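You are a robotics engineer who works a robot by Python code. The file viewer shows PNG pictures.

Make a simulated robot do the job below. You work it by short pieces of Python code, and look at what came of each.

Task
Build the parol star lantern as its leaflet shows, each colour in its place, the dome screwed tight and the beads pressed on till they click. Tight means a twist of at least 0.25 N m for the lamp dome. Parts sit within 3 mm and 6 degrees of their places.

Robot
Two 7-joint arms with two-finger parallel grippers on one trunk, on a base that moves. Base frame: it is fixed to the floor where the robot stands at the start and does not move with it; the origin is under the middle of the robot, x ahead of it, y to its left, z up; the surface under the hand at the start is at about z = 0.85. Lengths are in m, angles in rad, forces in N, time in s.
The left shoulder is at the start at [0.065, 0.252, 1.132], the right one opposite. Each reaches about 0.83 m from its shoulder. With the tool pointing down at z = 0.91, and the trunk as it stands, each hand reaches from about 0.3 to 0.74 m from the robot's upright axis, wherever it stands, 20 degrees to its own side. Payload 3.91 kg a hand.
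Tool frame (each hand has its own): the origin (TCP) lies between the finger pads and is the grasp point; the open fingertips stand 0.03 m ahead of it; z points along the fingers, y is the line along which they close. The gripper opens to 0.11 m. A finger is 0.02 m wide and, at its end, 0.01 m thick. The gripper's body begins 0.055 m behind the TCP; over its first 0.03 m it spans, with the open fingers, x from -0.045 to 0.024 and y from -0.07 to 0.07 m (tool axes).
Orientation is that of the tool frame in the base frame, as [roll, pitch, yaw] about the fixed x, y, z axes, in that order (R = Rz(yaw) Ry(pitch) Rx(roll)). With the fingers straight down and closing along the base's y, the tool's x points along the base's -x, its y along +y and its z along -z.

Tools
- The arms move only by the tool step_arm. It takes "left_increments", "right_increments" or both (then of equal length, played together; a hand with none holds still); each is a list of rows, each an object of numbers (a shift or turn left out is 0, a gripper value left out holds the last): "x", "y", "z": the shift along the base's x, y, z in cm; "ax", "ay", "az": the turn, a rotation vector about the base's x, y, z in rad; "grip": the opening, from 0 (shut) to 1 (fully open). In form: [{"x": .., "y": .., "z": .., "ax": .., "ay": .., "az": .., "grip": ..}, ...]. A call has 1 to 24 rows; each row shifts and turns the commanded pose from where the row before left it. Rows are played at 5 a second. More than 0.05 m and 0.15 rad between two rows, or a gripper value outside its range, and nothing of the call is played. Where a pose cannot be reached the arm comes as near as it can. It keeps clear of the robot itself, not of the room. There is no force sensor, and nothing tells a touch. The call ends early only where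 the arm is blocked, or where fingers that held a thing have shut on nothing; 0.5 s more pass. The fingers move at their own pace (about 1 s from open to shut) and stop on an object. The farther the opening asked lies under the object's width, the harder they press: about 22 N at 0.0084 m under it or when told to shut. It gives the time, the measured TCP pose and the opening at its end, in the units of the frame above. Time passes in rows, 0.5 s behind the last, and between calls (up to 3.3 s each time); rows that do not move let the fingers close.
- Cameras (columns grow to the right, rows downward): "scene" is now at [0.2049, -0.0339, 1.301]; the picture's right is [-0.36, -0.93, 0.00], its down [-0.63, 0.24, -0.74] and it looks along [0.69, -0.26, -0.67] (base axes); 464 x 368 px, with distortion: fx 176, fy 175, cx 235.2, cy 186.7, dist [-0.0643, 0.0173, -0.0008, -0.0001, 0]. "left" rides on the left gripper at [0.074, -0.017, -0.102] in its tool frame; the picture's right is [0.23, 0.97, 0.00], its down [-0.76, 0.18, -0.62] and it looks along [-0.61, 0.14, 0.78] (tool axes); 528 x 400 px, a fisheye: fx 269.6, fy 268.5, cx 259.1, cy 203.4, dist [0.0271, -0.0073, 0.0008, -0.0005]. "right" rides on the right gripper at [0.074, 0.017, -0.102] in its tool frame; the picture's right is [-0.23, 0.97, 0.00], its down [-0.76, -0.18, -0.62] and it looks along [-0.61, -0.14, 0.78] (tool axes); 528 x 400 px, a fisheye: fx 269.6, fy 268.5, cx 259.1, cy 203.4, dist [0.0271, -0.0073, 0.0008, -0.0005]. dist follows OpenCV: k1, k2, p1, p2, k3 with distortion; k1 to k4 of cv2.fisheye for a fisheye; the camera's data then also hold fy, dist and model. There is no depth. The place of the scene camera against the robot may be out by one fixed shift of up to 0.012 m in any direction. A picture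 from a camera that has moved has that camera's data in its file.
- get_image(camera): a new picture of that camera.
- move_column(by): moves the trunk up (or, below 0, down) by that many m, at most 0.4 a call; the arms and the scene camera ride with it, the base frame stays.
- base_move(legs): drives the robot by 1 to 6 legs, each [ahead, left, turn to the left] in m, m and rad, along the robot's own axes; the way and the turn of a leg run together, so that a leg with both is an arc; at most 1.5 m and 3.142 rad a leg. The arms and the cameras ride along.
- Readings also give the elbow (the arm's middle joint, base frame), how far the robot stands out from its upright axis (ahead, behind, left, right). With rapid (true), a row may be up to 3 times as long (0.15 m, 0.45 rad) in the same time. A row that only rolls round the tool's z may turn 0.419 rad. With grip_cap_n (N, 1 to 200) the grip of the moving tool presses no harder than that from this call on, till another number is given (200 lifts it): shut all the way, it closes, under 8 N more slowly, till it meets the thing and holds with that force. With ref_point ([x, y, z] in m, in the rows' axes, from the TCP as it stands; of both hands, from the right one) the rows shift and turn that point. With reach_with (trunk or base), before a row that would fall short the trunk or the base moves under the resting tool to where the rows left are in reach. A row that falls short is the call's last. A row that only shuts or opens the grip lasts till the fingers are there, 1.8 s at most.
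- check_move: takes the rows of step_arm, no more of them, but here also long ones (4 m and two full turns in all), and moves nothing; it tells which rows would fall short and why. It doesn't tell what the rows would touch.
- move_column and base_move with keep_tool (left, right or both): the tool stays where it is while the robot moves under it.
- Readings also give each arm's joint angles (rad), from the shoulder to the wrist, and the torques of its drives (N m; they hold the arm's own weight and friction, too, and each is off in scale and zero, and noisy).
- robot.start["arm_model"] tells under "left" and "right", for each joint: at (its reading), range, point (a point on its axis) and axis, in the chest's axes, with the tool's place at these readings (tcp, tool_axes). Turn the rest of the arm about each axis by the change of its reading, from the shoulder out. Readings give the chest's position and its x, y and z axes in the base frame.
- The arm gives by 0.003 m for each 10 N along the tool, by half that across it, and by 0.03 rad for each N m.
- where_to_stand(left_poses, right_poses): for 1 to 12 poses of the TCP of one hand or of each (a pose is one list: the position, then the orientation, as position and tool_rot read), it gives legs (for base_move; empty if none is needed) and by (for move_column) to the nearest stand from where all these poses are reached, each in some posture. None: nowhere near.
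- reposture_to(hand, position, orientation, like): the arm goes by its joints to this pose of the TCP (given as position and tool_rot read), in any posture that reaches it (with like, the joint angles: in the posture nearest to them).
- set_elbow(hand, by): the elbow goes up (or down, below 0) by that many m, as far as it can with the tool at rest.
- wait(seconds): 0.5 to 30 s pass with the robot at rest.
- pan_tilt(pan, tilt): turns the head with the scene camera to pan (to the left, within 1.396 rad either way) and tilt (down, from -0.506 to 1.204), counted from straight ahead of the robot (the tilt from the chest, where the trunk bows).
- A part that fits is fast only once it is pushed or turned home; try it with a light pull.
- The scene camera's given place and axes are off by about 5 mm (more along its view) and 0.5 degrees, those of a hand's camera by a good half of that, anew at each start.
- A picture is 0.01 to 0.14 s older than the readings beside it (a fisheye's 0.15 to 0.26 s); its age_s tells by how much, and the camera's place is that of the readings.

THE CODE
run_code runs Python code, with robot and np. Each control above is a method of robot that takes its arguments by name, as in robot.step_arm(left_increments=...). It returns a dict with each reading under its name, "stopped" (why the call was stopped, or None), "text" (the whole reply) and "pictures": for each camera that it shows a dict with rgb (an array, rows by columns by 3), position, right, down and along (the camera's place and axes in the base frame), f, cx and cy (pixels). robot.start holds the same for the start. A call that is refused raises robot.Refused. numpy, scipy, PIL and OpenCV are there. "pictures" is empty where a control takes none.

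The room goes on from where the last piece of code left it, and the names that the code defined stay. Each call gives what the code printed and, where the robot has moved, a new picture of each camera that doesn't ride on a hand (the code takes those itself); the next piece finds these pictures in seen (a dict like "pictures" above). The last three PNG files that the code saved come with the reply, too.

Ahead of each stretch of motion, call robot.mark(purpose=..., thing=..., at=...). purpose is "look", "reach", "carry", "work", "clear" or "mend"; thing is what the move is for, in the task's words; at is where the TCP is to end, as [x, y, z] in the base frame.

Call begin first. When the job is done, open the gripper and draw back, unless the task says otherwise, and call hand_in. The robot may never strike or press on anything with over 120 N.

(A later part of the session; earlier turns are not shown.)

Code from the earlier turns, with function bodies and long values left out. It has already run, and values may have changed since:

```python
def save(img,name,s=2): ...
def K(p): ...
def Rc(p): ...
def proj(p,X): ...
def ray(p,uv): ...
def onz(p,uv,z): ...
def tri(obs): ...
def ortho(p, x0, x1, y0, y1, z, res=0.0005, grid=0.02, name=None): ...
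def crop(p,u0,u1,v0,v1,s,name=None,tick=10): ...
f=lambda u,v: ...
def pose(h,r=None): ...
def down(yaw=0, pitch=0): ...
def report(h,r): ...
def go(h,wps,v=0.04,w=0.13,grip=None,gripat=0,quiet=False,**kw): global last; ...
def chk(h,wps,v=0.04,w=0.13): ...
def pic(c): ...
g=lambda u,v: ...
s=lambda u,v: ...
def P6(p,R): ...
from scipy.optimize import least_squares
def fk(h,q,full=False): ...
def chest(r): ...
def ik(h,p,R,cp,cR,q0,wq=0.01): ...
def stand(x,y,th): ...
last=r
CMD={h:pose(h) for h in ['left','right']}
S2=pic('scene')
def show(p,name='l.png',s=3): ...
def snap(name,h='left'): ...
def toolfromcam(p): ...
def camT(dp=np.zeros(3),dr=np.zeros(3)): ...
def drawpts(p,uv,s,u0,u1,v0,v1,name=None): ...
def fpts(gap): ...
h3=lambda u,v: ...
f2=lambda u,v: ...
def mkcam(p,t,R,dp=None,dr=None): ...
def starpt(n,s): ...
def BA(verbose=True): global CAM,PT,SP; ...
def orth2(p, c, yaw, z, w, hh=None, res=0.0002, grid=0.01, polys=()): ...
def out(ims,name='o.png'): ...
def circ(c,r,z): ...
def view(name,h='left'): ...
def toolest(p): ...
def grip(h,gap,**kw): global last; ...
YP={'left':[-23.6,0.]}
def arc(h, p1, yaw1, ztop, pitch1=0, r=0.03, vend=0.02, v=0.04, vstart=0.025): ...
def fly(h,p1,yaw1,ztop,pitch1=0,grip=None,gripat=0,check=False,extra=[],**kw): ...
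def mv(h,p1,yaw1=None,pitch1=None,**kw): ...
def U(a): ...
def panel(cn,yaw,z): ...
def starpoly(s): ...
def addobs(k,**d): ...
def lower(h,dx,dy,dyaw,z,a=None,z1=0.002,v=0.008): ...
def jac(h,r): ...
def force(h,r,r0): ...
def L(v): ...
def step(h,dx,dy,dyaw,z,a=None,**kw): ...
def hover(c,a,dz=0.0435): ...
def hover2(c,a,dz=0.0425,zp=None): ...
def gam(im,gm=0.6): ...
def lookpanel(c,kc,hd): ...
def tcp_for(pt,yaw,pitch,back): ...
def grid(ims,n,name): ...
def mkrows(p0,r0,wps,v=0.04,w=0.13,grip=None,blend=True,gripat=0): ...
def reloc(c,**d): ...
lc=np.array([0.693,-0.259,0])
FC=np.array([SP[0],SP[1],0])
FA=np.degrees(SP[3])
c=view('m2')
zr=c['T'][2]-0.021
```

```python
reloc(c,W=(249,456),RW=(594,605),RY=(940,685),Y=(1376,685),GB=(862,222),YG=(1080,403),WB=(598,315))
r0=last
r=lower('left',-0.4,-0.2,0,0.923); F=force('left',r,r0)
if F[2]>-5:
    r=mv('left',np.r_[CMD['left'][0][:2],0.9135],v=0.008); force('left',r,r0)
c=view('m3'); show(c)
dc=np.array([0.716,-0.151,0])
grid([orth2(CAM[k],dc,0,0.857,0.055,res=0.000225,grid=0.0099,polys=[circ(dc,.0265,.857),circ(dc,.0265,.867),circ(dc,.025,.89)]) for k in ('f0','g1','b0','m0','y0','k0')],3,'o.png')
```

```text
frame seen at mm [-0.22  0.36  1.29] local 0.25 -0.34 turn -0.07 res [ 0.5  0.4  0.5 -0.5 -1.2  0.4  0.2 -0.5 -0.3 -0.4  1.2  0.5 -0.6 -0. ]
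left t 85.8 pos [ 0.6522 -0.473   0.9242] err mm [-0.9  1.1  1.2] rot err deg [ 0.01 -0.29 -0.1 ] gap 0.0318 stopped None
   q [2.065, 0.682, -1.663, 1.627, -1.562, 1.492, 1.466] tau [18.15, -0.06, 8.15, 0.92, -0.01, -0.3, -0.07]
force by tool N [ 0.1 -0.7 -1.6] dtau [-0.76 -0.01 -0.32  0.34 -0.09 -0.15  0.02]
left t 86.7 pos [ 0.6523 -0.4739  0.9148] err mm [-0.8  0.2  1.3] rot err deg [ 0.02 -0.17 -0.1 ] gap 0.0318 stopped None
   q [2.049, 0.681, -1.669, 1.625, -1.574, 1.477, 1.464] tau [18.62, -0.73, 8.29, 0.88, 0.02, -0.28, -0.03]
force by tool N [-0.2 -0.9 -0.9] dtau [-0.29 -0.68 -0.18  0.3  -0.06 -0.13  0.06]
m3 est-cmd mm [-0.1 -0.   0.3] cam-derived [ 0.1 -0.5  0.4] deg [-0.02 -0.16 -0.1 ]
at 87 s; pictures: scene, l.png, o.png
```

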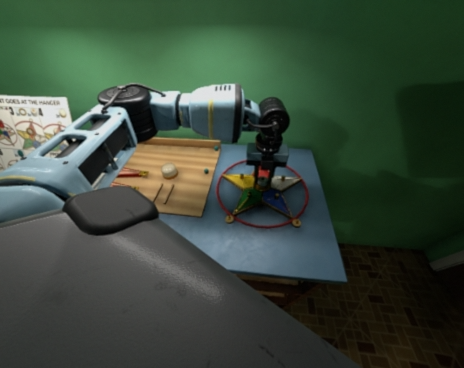

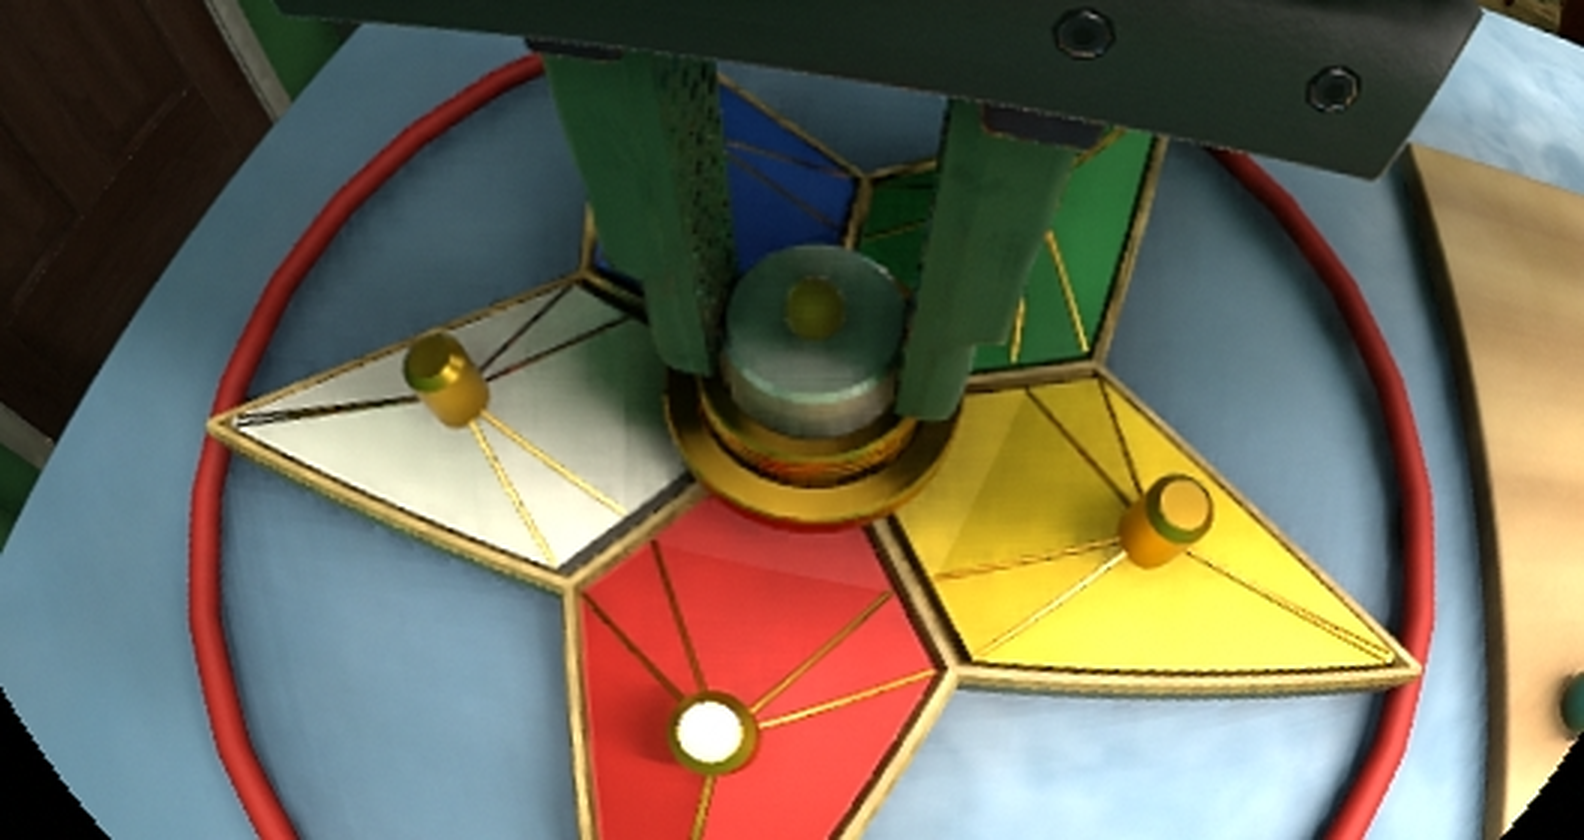

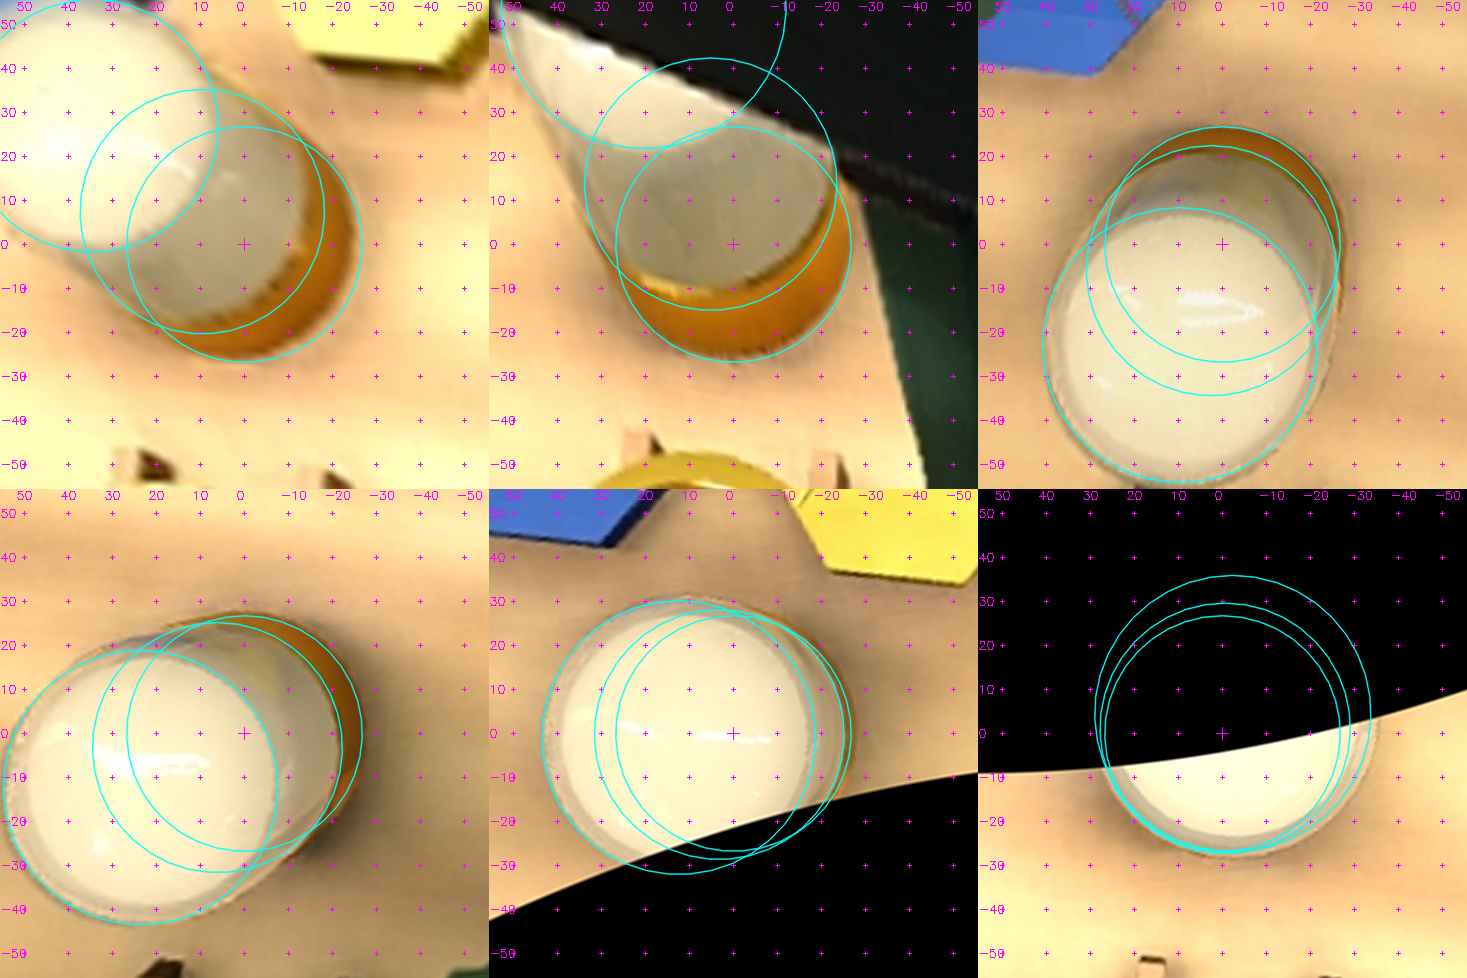

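```python
robot.mark(purpose='clear',thing='lamp',at=L(CMD['left'][0]+[0,0,0.04]))
grip('left',0.046)
c=view('m4'); show(c,'a.png')
dc=np.array([0.7165,-0.151,0])
robot.mark(purpose='reach',thing='lamp dome',at=L(dc+[0,0,0.893]))
r=fly('left',dc+[0,0,0.932],215,0.96,grip=0.074,gripat=4)
c=view('d0'); show(c)
out([orth2(c,dc,215,0.857,0.05,res=0.000125,polys=[circ(dc,.0265,.857),circ(dc,.0265,.868),circ(dc,.0265,.883)])])
```

```text
left t 87.3 pos [ 0.6523 -0.4739  0.9149] err mm [-0.8  0.2  1.4] rot err deg [-0.12 -0.28 -0.1 ] gap 0.0457 stopped None
   q [2.049, 0.681, -1.669, 1.623, -1.574, 1.477, 1.464] tau [18.62, -0.53, 8.45, 1.0, 0.08, -0.22, -0.08]
m4 est-cmd mm [-0.1 -0.1  0.3] cam-derived [ 0.1 -0.6  0.4] deg [-0.09 -0.21 -0.1 ]
left t 90.0 pos [ 0.716  -0.1509  0.9332] err mm [-0.5  0.1  1.2] rot err deg [ 0.2   0.28 -0.16] gap 0.0736 stopped None
   q [2.059, 1.51, -1.625, 1.845, -1.578, 1.541, 1.553] tau [9.03, -1.21, 8.22, 0.86, -0.02, -0.21, -0.1]
d0 est-cmd mm [-0.1 -0.4  0.4] cam-derived [-0.5 -2.7  1.3] deg [ 0.12  0.26 -0.19]
at 90 s; pictures: scene, a.png, l.png, o.png
```

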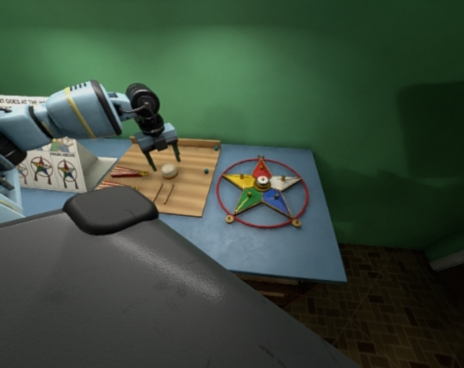

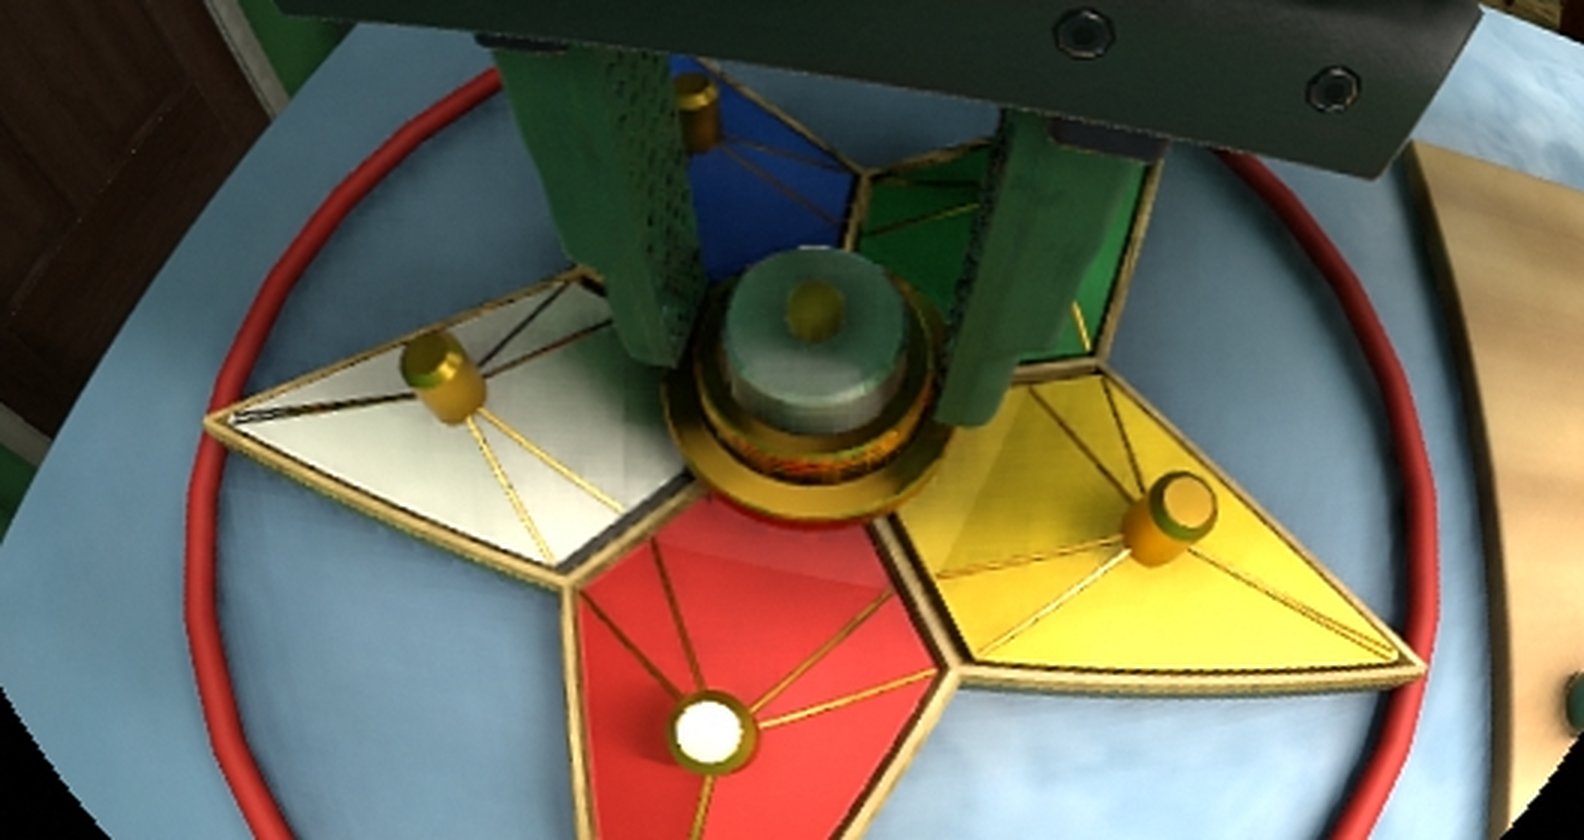

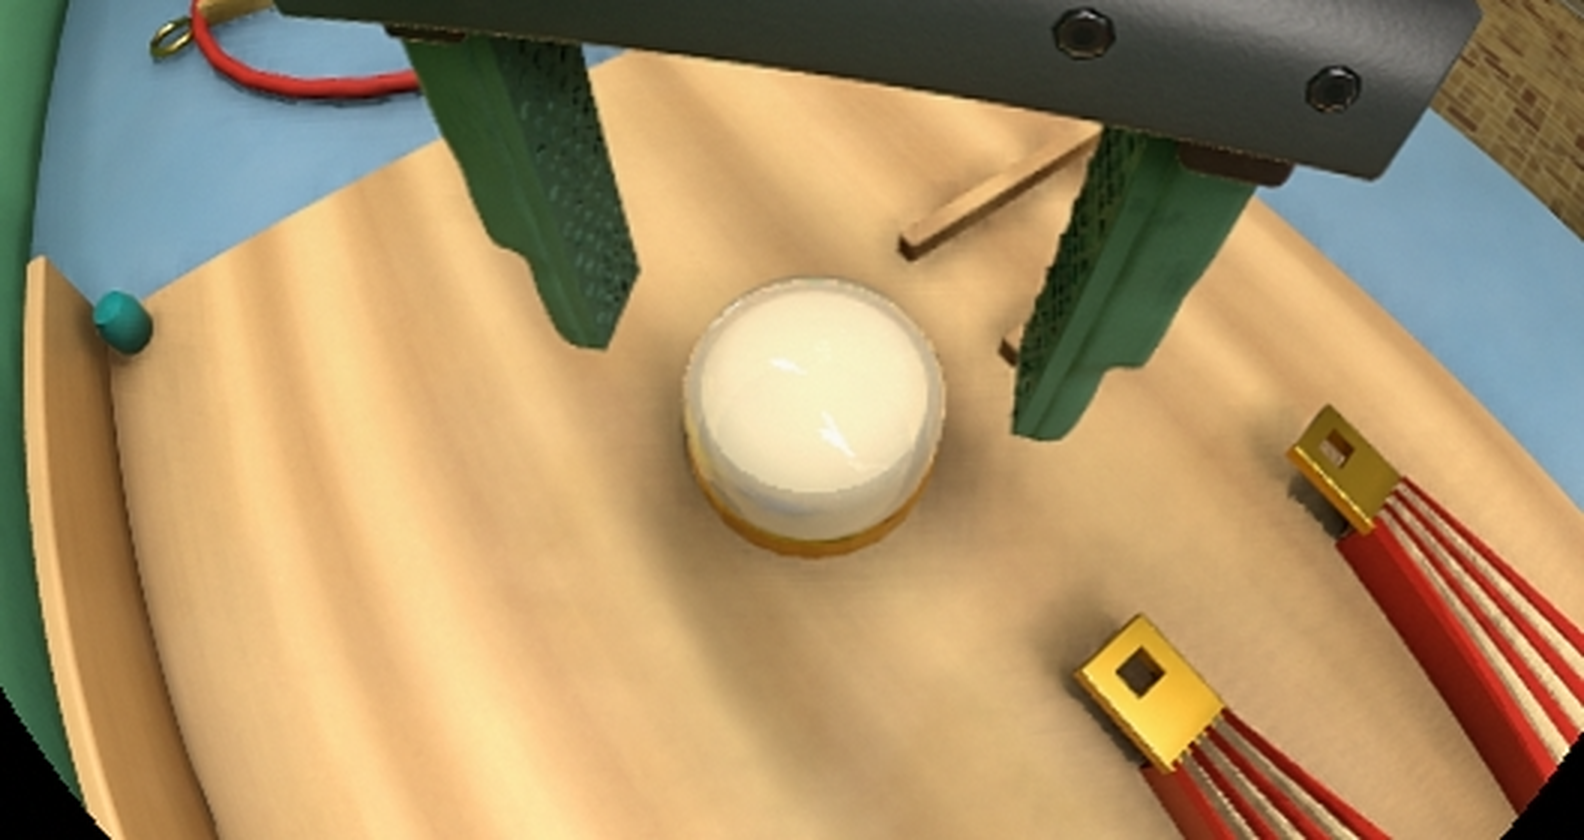

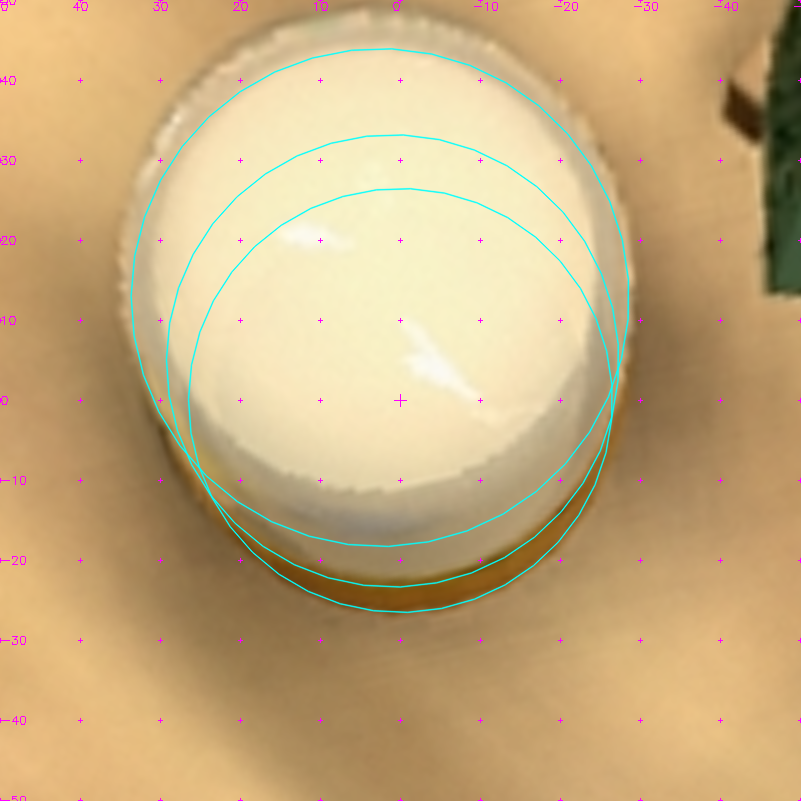

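```python
step('left',0,0.2,0,0.893,v=0.02)
grip('left',0.03)
c1=view('d1')
robot.mark(purpose='carry',thing='lamp dome',at=L(FC+[0,0,0.914]))
fly('left',FC+[0,0,0.9215],252,0.98,check=True)
r=fly('left',FC+[0,0,0.9215],252,0.98)
c=view('d2'); show(c); print(r['text'])
zr=c['T'][2]-0.036
out([orth2(c,FC,252,0.873,0.04,res=0.0001,polys=[circ(FC,.0297,.873),circ(FC,.0216,.8815)]),orth2(c,FC,252,zr,0.04,res=0.0001,polys=[circ(FC,.0267,zr),circ(FC,.0267,zr+.011)])])
```

```text
left t 91.1 pos [ 0.7167 -0.1528  0.8932] err mm [ 0.1 -1.6  0.2] rot err deg [ 0.26  0.18 -0.34] gap 0.0736 stopped None
   q [1.983, 1.497, -1.66, 1.833, -1.613, 1.435, 1.555] tau [9.17, 0.4, 8.37, 1.11, 0.01, -0.28, -0.11]
left t 91.9 pos [ 0.7162 -0.1528  0.8931] err mm [-0.4 -1.6  0.1] rot err deg [ 0.26  0.18 -0.34] gap 0.0543 stopped None
   q [1.983, 1.499, -1.66, 1.834, -1.614, 1.435, 1.557] tau [8.8, 0.99, 8.37, 0.92, 0.06, -0.23, -0.12]
d1 est-cmd mm [-0.3 -0.4  0.1] cam-derived [-1.3 -0.8  0.5] deg [ 0.22  0.23 -0.27]
15 every row is in reach
left t 95.4 pos [ 0.6496 -0.4731  0.9231] err mm [-3.1  1.1  1.6] rot err deg [-0.06  0.18  0.02] gap 0.0543 stopped None
   q [2.073, 0.684, -1.674, 1.628, -1.55, 1.485, 2.81] tau [17.93, -1.36, 8.79, 0.52, 0.03, -0.26, -0.05]
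d2 est-cmd mm [-0.5  0.1  0.4] cam-derived [-0.5 -0.3  1. ] deg [-0.05  0.12  0.03]
time_s: 95.4
left_position: [0.6496, -0.4731, 0.9231]
left_tool_rot: [-3.139, 0.002, 1.257]
left_finger_gap: 0.0543
left_joint angles: [2.073, 0.684, -1.674, 1.628, -1.55, 1.485, 2.81]
left_joint torques: [17.93, -1.36, 8.79, 0.52, 0.03, -0.26, -0.05]
left_elbow: [0.6183, -0.1679, 1.1384]
right_position: [0.144, -0.863, 1.0981]
right_tool_rot: [3.142, 0.003, 2.531]
right_finger_gap: 0.1099
right_joint angles: [0.518, 1.951, 0.25, 2.143, 2.049, -1.599, 0.618]
right_joint torques: [6.27, 11.15, 3.51, -3.14, 0.12, -0.11, 0.05]
right_elbow: [-0.163, -0.8413, 1.2644]
left joints allow a turn about the tool's z of: [5.76, -0.175]
trunk travel left (down, up): [-0.397, 0.117]
robot x, y, heading: [0.0858, -0.3323, -0.614]
stands out: [0.606, 0.292, 0.51, 0.637]
chest position: [0.1233, -0.3592, 1.1428]
chest axes: [[0.7293, -0.5105, -0.4556], [0.5735, 0.8192, -0.0001], [0.3732, -0.2612, 0.8902]]
head pan, tilt: [0.62, 0.848]
at 95 s; pictures: scene, l.png, o.png
```

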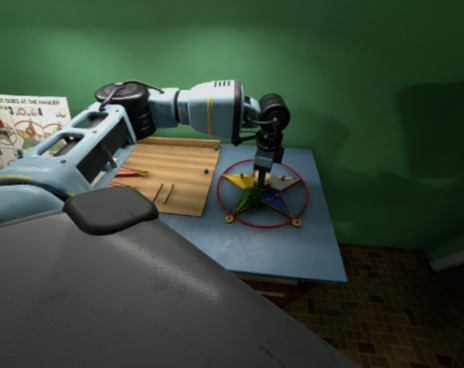

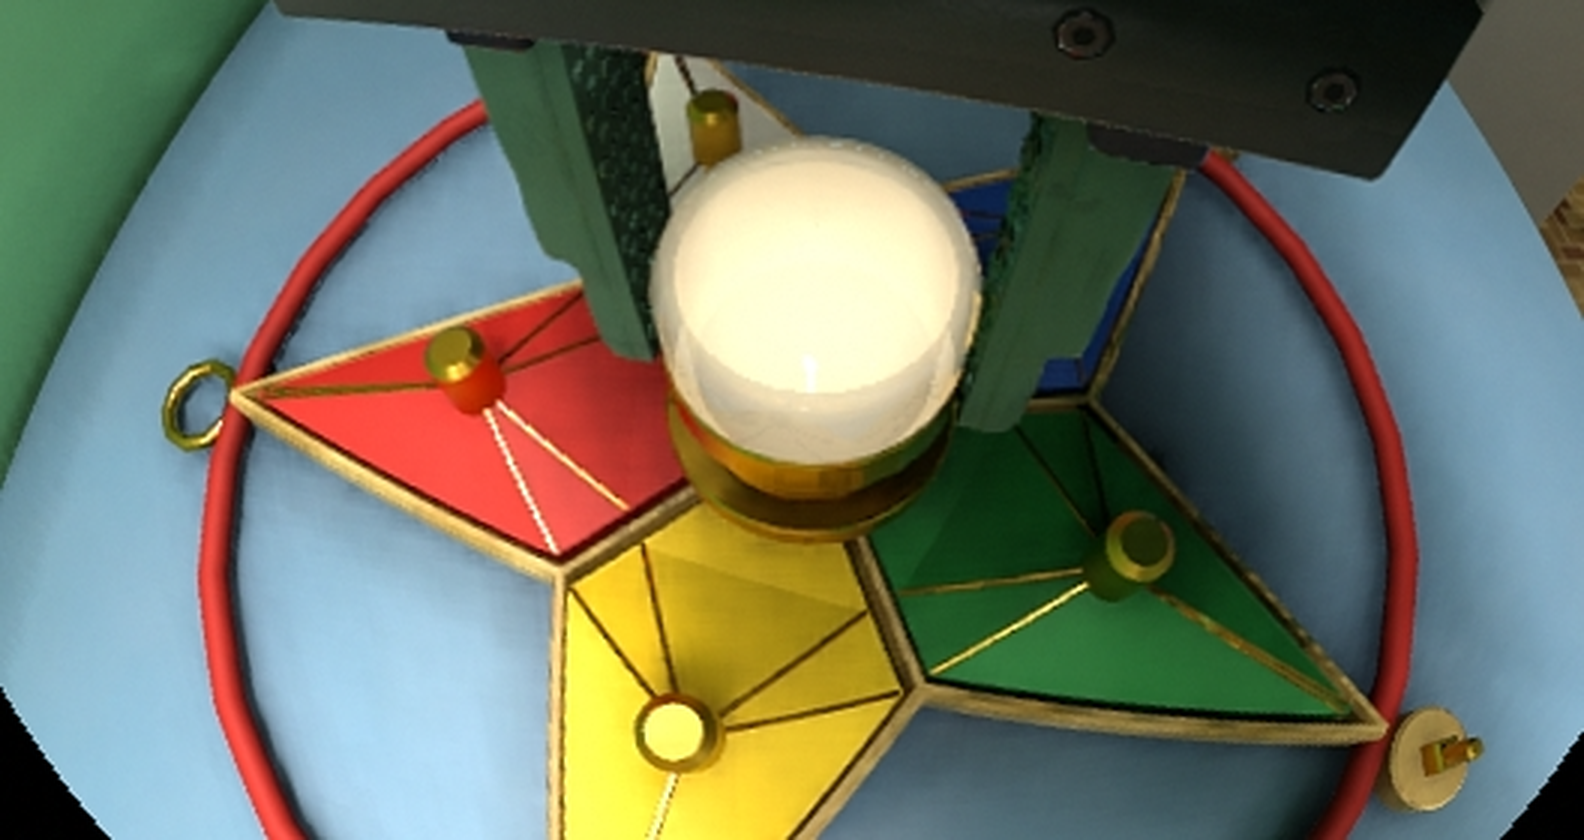

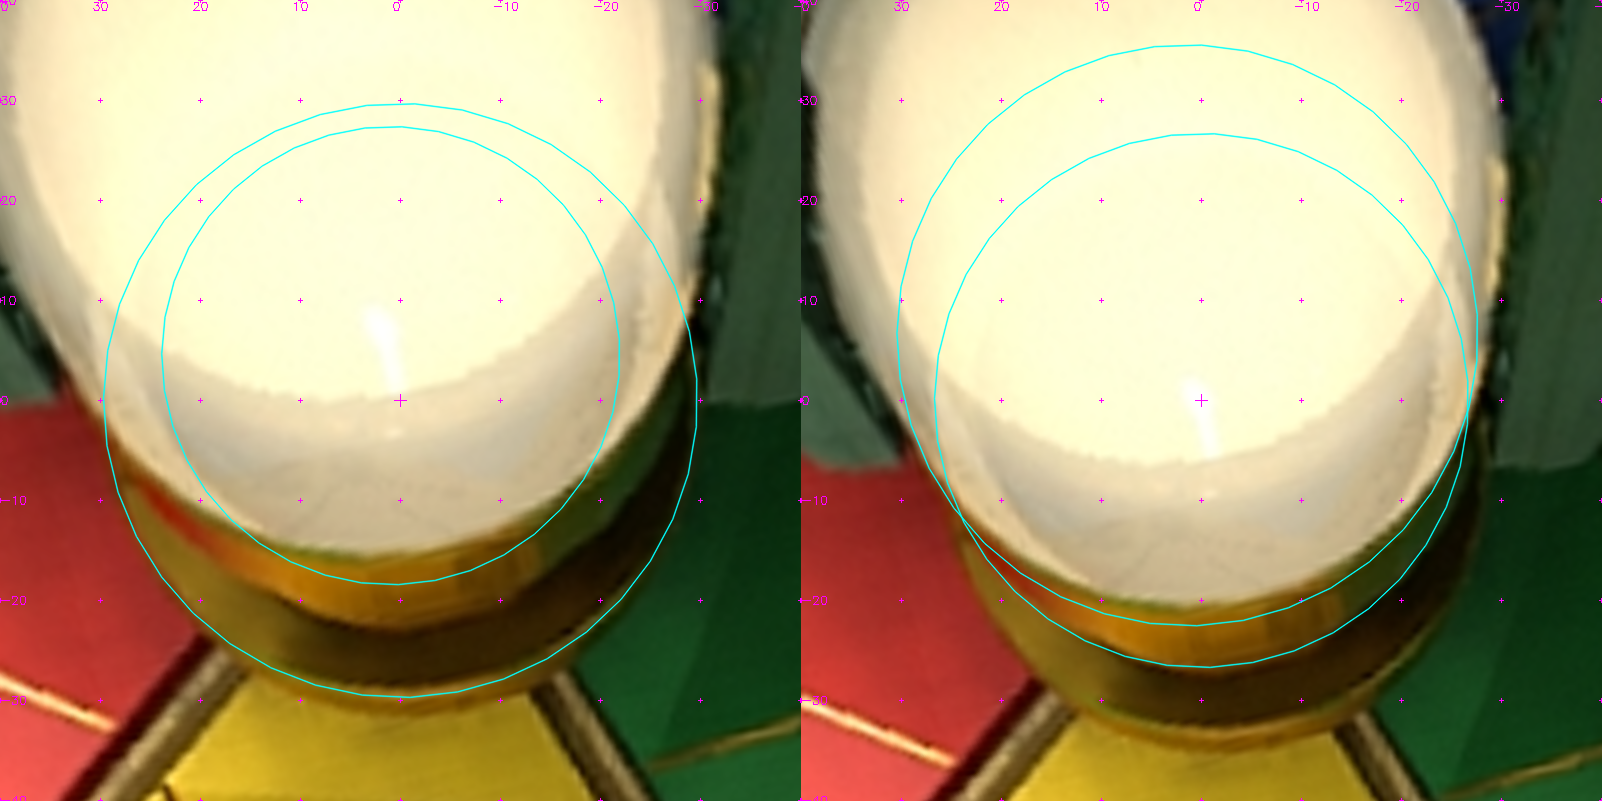

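```python
d=dict(R=(234,397),RY=(558,570),YG=(916,686),G=(1384,727),GB=(1093,401),pegL=(1432,757),hang=(200,406))
reloc(c,**d)
from scipy.ndimage import map_coordinates
def samp(c,X):
    uv=proj(c,X); im=c['rgb'].astype(float)
    return np.stack([map_coordinates(im[:,:,k],[uv[:,1],uv[:,0]],order=1,cval=0) for k in range(3)],1),uv
def hooppts(c):
    o=[]; rs=np.arange(0.137,0.1635,0.0003)
    for a in np.arange(0,360,2.):
        if abs((a+36)%72-36)<9: continue
        X=FC+rs[:,None]*U(FA+a)+[0,0,0.855]; col,uv=samp(c,X)
        if col.sum(1).min()<25: continue
        red=col[:,0]>1.05*col[:,2]; blue=(col[:,2]>1.15*col[:,0])&(col[:,2]>0.97*col[:,1])&(col.sum(1)>120)
        if not(blue[:3].all() and blue[-3:].all()) or red.sum()<15: continue
        i=np.where(red)[0]
        if i[-1]-i[0]+1!=len(i): continue
        o.append((uv[i[0]]+uv[i[-1]])/2)
    return np.array(o)
ks=['f0','g3','y2','r2','b2','k2','k4','w2','m0','g0']; HP={k:hooppts(CAM[k]) for k in ks}
s=least_squares(lambda x:np.concatenate([np.linalg.norm(onz(CAM[k],HP[k],x[0])[:,:2]-x[2:4],axis=1)-x[1] for k in ks if len(HP[k])]),[.855,.15,*FC[:2]],loss='soft_l1',f_scale=.0005); HZ,HR=s.x[:2]; print(s.x,np.std(s.fun),[len(HP[k]) for k in ks])
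def hoop(c):
    uv=hooppts(c)
    s=least_squares(lambda x:np.linalg.norm(onz(c,uv,HZ+x[2])[:,:2]-FC[:2]-x[:2],axis=1)-HR,np.zeros(3),loss='soft_l1',f_scale=.0003,x_scale=.001)
    rel=c['T']-FC-s.x
    print('hoop seen at mm',np.round(s.x*1000,2),'n',len(uv),'sd',round(np.std(s.fun)*1000,2),'| TCP rel. frame xy mm',np.round(rel[:2]*1000,2),'z',round(rel[2],5),'z-cmd',round((rel[2]-c['cmd'][0][2])*1000,2)); return s.x
for k in ['m2','m3','m4','d2']: hoop(CAM[k])
Sref=pic('scene')
def pegs(S):
    o=[]
    for n in ('pegL','pegR'):
        g_=np.arange(-.022,.0221,.001); X=np.array([PT[n]+[x,y,0] for x in g_ for y in g_]); X=X[np.linalg.norm(X[:,:2]-FC[:2],axis=1)>0.153]
        col,_=samp(S,X); w=np.clip((np.minimum(col[:,0],col[:,1]*1.2)-col[:,2])/col.sum(1),0,None); o.append((X*w[:,None]).sum(0)/w.sum())
    o=np.array(o); dd=o[0]-o[1]; print('scene pegs',np.round(o[:,:2].ravel()*1000,1),'angle',round(np.degrees(np.arctan2(dd[1],dd[0]))-90,2))
pegs(S2);pegs(Sref)
```

```text
frame seen at mm [ 0.14 -0.55  0.73] local 0.48 0.3 turn 0.59 res [ 0.1  0.7 -0.9 -1.3 -1.7 -0.3  0.4  0.2  1.8  0.3  0.3 -0.5  0.9  1.2]
[ 0.8551  0.1487  0.6529 -0.4741] 0.0005534351688452352 [112, 58, 68, 70, 52, 45, 37, 46, 30, 31]
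hoop seen at mm [-0.8  -0.02  0.81] n 53 sd 0.25 | TCP rel. frame xy mm [ 0.66 -0.1 ] z 0.93173 z-cmd -0.77
hoop seen at mm [-0.98 -0.17 -1.31] n 49 sd 0.29 | TCP rel. frame xy mm [1.28 0.28] z 0.91506 z-cmd 1.56
hoop seen at mm [-0.73 -0.38  0.25] n 47 sd 0.24 | TCP rel. frame xy mm [1.03 0.48] z 0.91352 z-cmd 0.02
hoop seen at mm [-0.09 -0.88  0.58] n 61 sd 0.24 | TCP rel. frame xy mm [-0.45  1.02] z 0.92131 z-cmd -0.19
scene pegs [ 526.3 -376.4  517.9 -565.5] angle -2.54
scene pegs [ 526.4 -376.2  518.1 -565.6] angle -2.5
at 95 s; pictures: none, as the robot has not moved
```

```python
r0=last
p=CMD['left'][0]+[0.0003,-0.00085,0]; R=down(*YP['left'])
r=go('left',[(p-[0,0,0.002],R,0.003),(np.r_[p[:2],0.9145],R,0.004)]); force('left',r,r0)
c=view('d3'); hoop(c); show(c)
```

```text
left t 96.4 pos [ 0.6516 -0.4748  0.9138] err mm [-1.4  0.3 -0.7] rot err deg [-0.06  0.18  0.02] gap 0.0543 stopped None
   q [2.059, 0.679, -1.677, 1.621, -1.562, 1.473, 2.808] tau [19.85, -0.04, 8.41, 0.83, -0.02, -0.36, -0.09]
force by tool N [0.7 0.4 1.6] dtau [ 1.92  1.32 -0.38  0.31 -0.05 -0.1  -0.04]
d3 est-cmd mm [-0.3  0.1 -0.2] cam-derived [-0.8  0.4 -0.4] deg [-0.04  0.11 -0.02]
hoop seen at mm [-0.32 -1.88 -0.56] n 61 sd 0.24 | TCP rel. frame xy mm [0.29 1.14] z 0.9149 z-cmd 0.4
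at 96 s; pictures: scene, l.png
```

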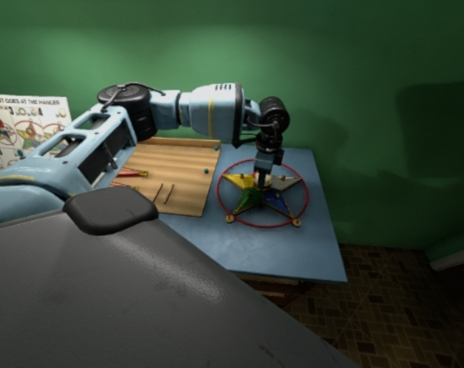

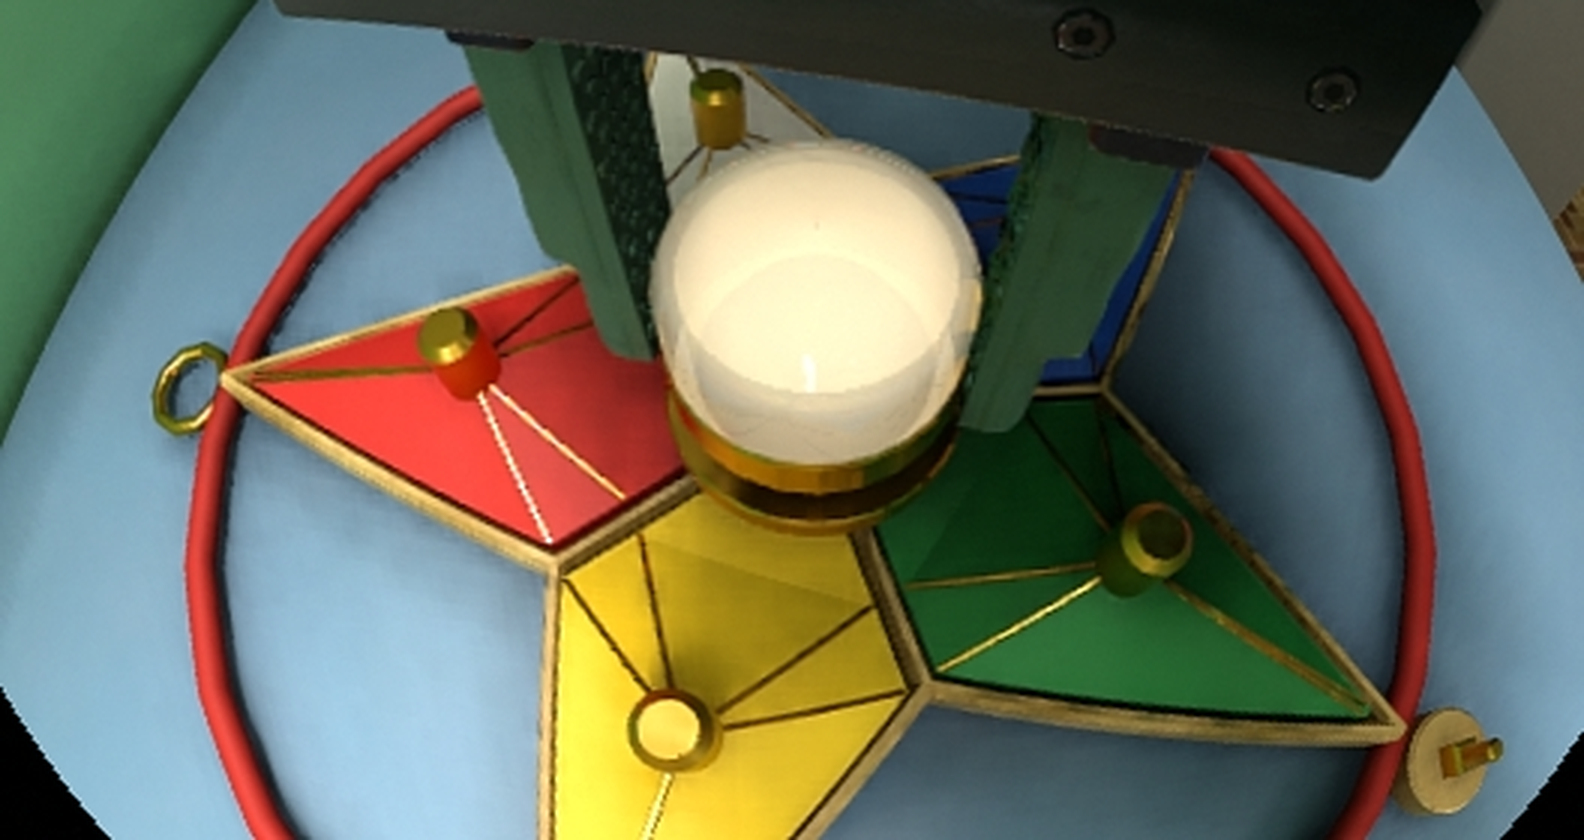

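```python
robot.mark(purpose='work',thing='lamp dome',at=L(FC+[0,0,0.909]))
r1=last
r=mv('left',CMD['left'][0]+[0,-0.0003,-0.0025]); force('left',r,r0); force('left',r,r1)
c=view('d4'); hoop(c); show(c)
```

```text
left t 97.1 pos [ 0.6516 -0.4748  0.9137] err mm [-1.4  0.6  1.7] rot err deg [0.05 0.14 0.02] gap 0.0543 stopped None
   q [2.058, 0.677, -1.677, 1.618, -1.562, 1.473, 2.806] tau [17.16, -1.33, 7.65, 0.48, 0.05, -0.64, -0.1]
force by tool N [ 0.4 -1.5 -3.2] dtau [-0.77  0.03 -1.14 -0.04  0.02 -0.38 -0.05]
force by tool N [-0.2 -1.9 -4.8] dtau [-2.69 -1.29 -0.76 -0.35  0.07 -0.28 -0.01]
d4 est-cmd mm [-0.3  0.2  0.6] cam-derived [-0.8  0.8  2.1] deg [ 0.01  0.09 -0.01]
hoop seen at mm [-0.29 -2.04 -0.72] n 61 sd 0.25 | TCP rel. frame xy mm [0.25 1.1 ] z 0.9133 z-cmd 1.3
at 97 s; pictures: scene, l.png
```

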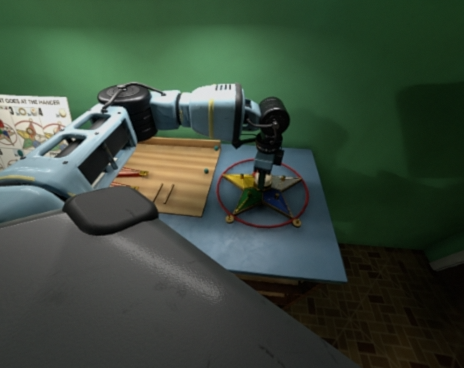

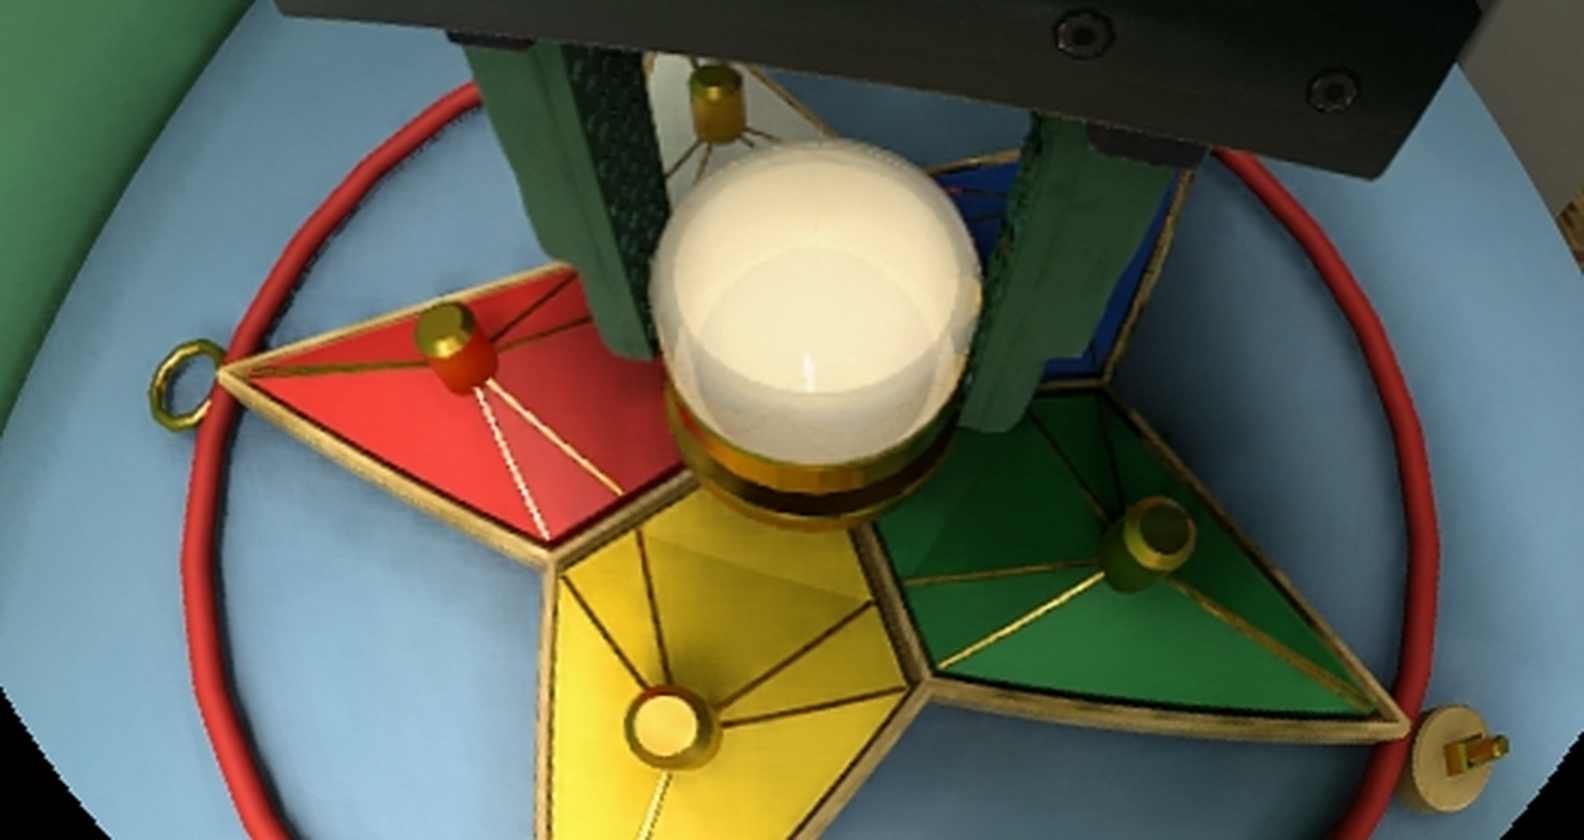

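```python
nscr=0
def screw(deg,dz,w=0.25):
    global nscr; nscr+=1
    r=mv('left',CMD['left'][0]+[0,0,dz/1000],YP['left'][0]-deg,w=w); force('left',r,r0)
    c=view('s%d'%(nscr+10)); hoop(c); pegs(pic('scene')); print('yaw',YP['left'][0],'tau7',r['left_joint torques'][6]); return c
c=screw(90,-1.0); show(c)
```

```text
left t 99.3 pos [ 0.6526 -0.4748  0.9129] err mm [-0.4  0.6  1.9] rot err deg [0.16 0.01 0.24] gap 0.0543 stopped None
   q [2.063, 0.675, -1.682, 1.618, -1.562, 1.471, 1.237] tau [15.94, -0.39, 6.61, 1.22, 0.33, 0.05, -0.14]
force by tool N [-1.4  2.1 -4. ] dtau [-1.99  0.97 -2.18  0.7   0.3   0.31 -0.09]
s11 est-cmd mm [-0.2 -0.   0.7] cam-derived [-0.6 -0.7  2.6] deg [0.15 0.03 0.14]
hoop seen at mm [-1.26 -0.7  -0.99] n 43 sd 0.25 | TCP rel. frame xy mm [ 1.41 -0.46] z 0.91266 z-cmd 1.66
scene pegs [ 526.2 -376.7  518.2 -566.1] angle -2.41
yaw 162 tau7 -0.14
at 99 s; pictures: scene, l.png
```

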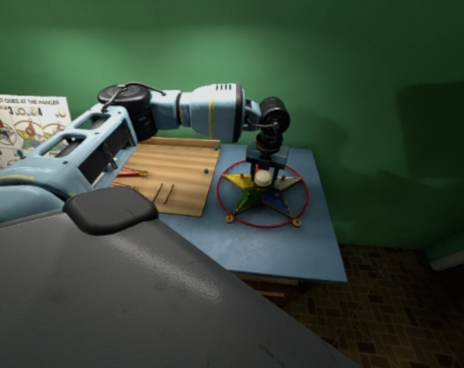

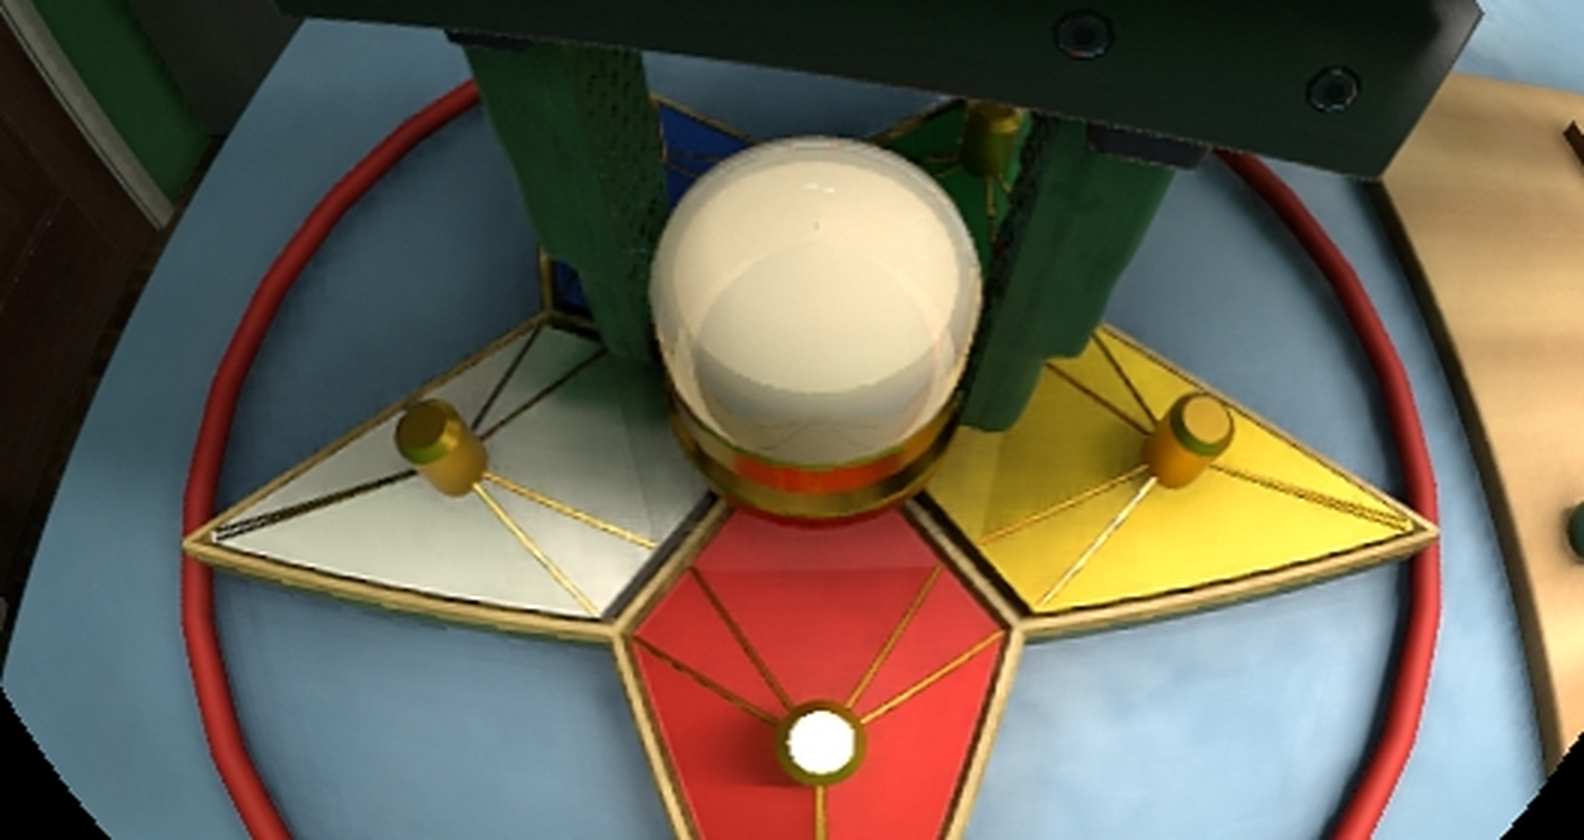

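```python
c=screw(90,-0.8)
if abs(last['left_joint torques'][6]+0.09)<0.15:
    c=screw(70,-0.6)
show(c)
```

```text
left t 101.4 pos [ 0.6511 -0.4765  0.9126] err mm [-1.9 -1.1  2.4] rot err deg [-0.01 -0.03 -0.17] gap 0.0543 stopped None
   q [2.063, 0.675, -1.686, 1.621, -1.562, 1.466, -0.332] tau [16.34, 1.11, 6.58, -0.19, -0.28, 0.44, -0.15]
force by tool N [ 1.9  4.  -3.4] dtau [-1.59  2.47 -2.21 -0.71 -0.31  0.7  -0.1 ]
s12 est-cmd mm [-0.3 -0.3  0.9] cam-derived [ 0.1 -0.9  3.7] deg [ 0.02 -0.09 -0.11]
hoop seen at mm [ 0.04  0.22 -0.72] n 53 sd 0.22 | TCP rel. frame xy mm [-0.01 -1.67] z 0.91183 z-cmd 1.63
scene pegs [ 526.1 -376.9  518.3 -566.3] angle -2.36
yaw 72 tau7 -0.15
left t 103.1 pos [ 0.6507 -0.4756  0.9135] err mm [-2.3 -0.2  3.9] rot err deg [-0.1   0.11  0.1 ] gap 0.0543 stopped None
   q [2.056, 0.679, -1.676, 1.625, -1.567, 1.47, -1.55] tau [17.08, 1.35, 7.4, 0.25, -0.34, 0.0, -0.16]
force by tool N [ 2.2  2.2 -2.4] dtau [-0.85  2.71 -1.39 -0.27 -0.37  0.26 -0.11]
s13 est-cmd mm [-0.6 -0.2  0.9] cam-derived [-1.4 -1.   2. ] deg [-0.09  0.03  0.06]
hoop seen at mm [ 1.04 -0.84 -0.93] n 40 sd 0.25 | TCP rel. frame xy mm [-1.3  -0.49] z 0.91141 z-cmd 1.81
scene pegs [ 526.2 -376.7  517.8 -565.8] angle -2.54
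yaw 2 tau7 -0.16
at 103 s; pictures: scene, l.png
```

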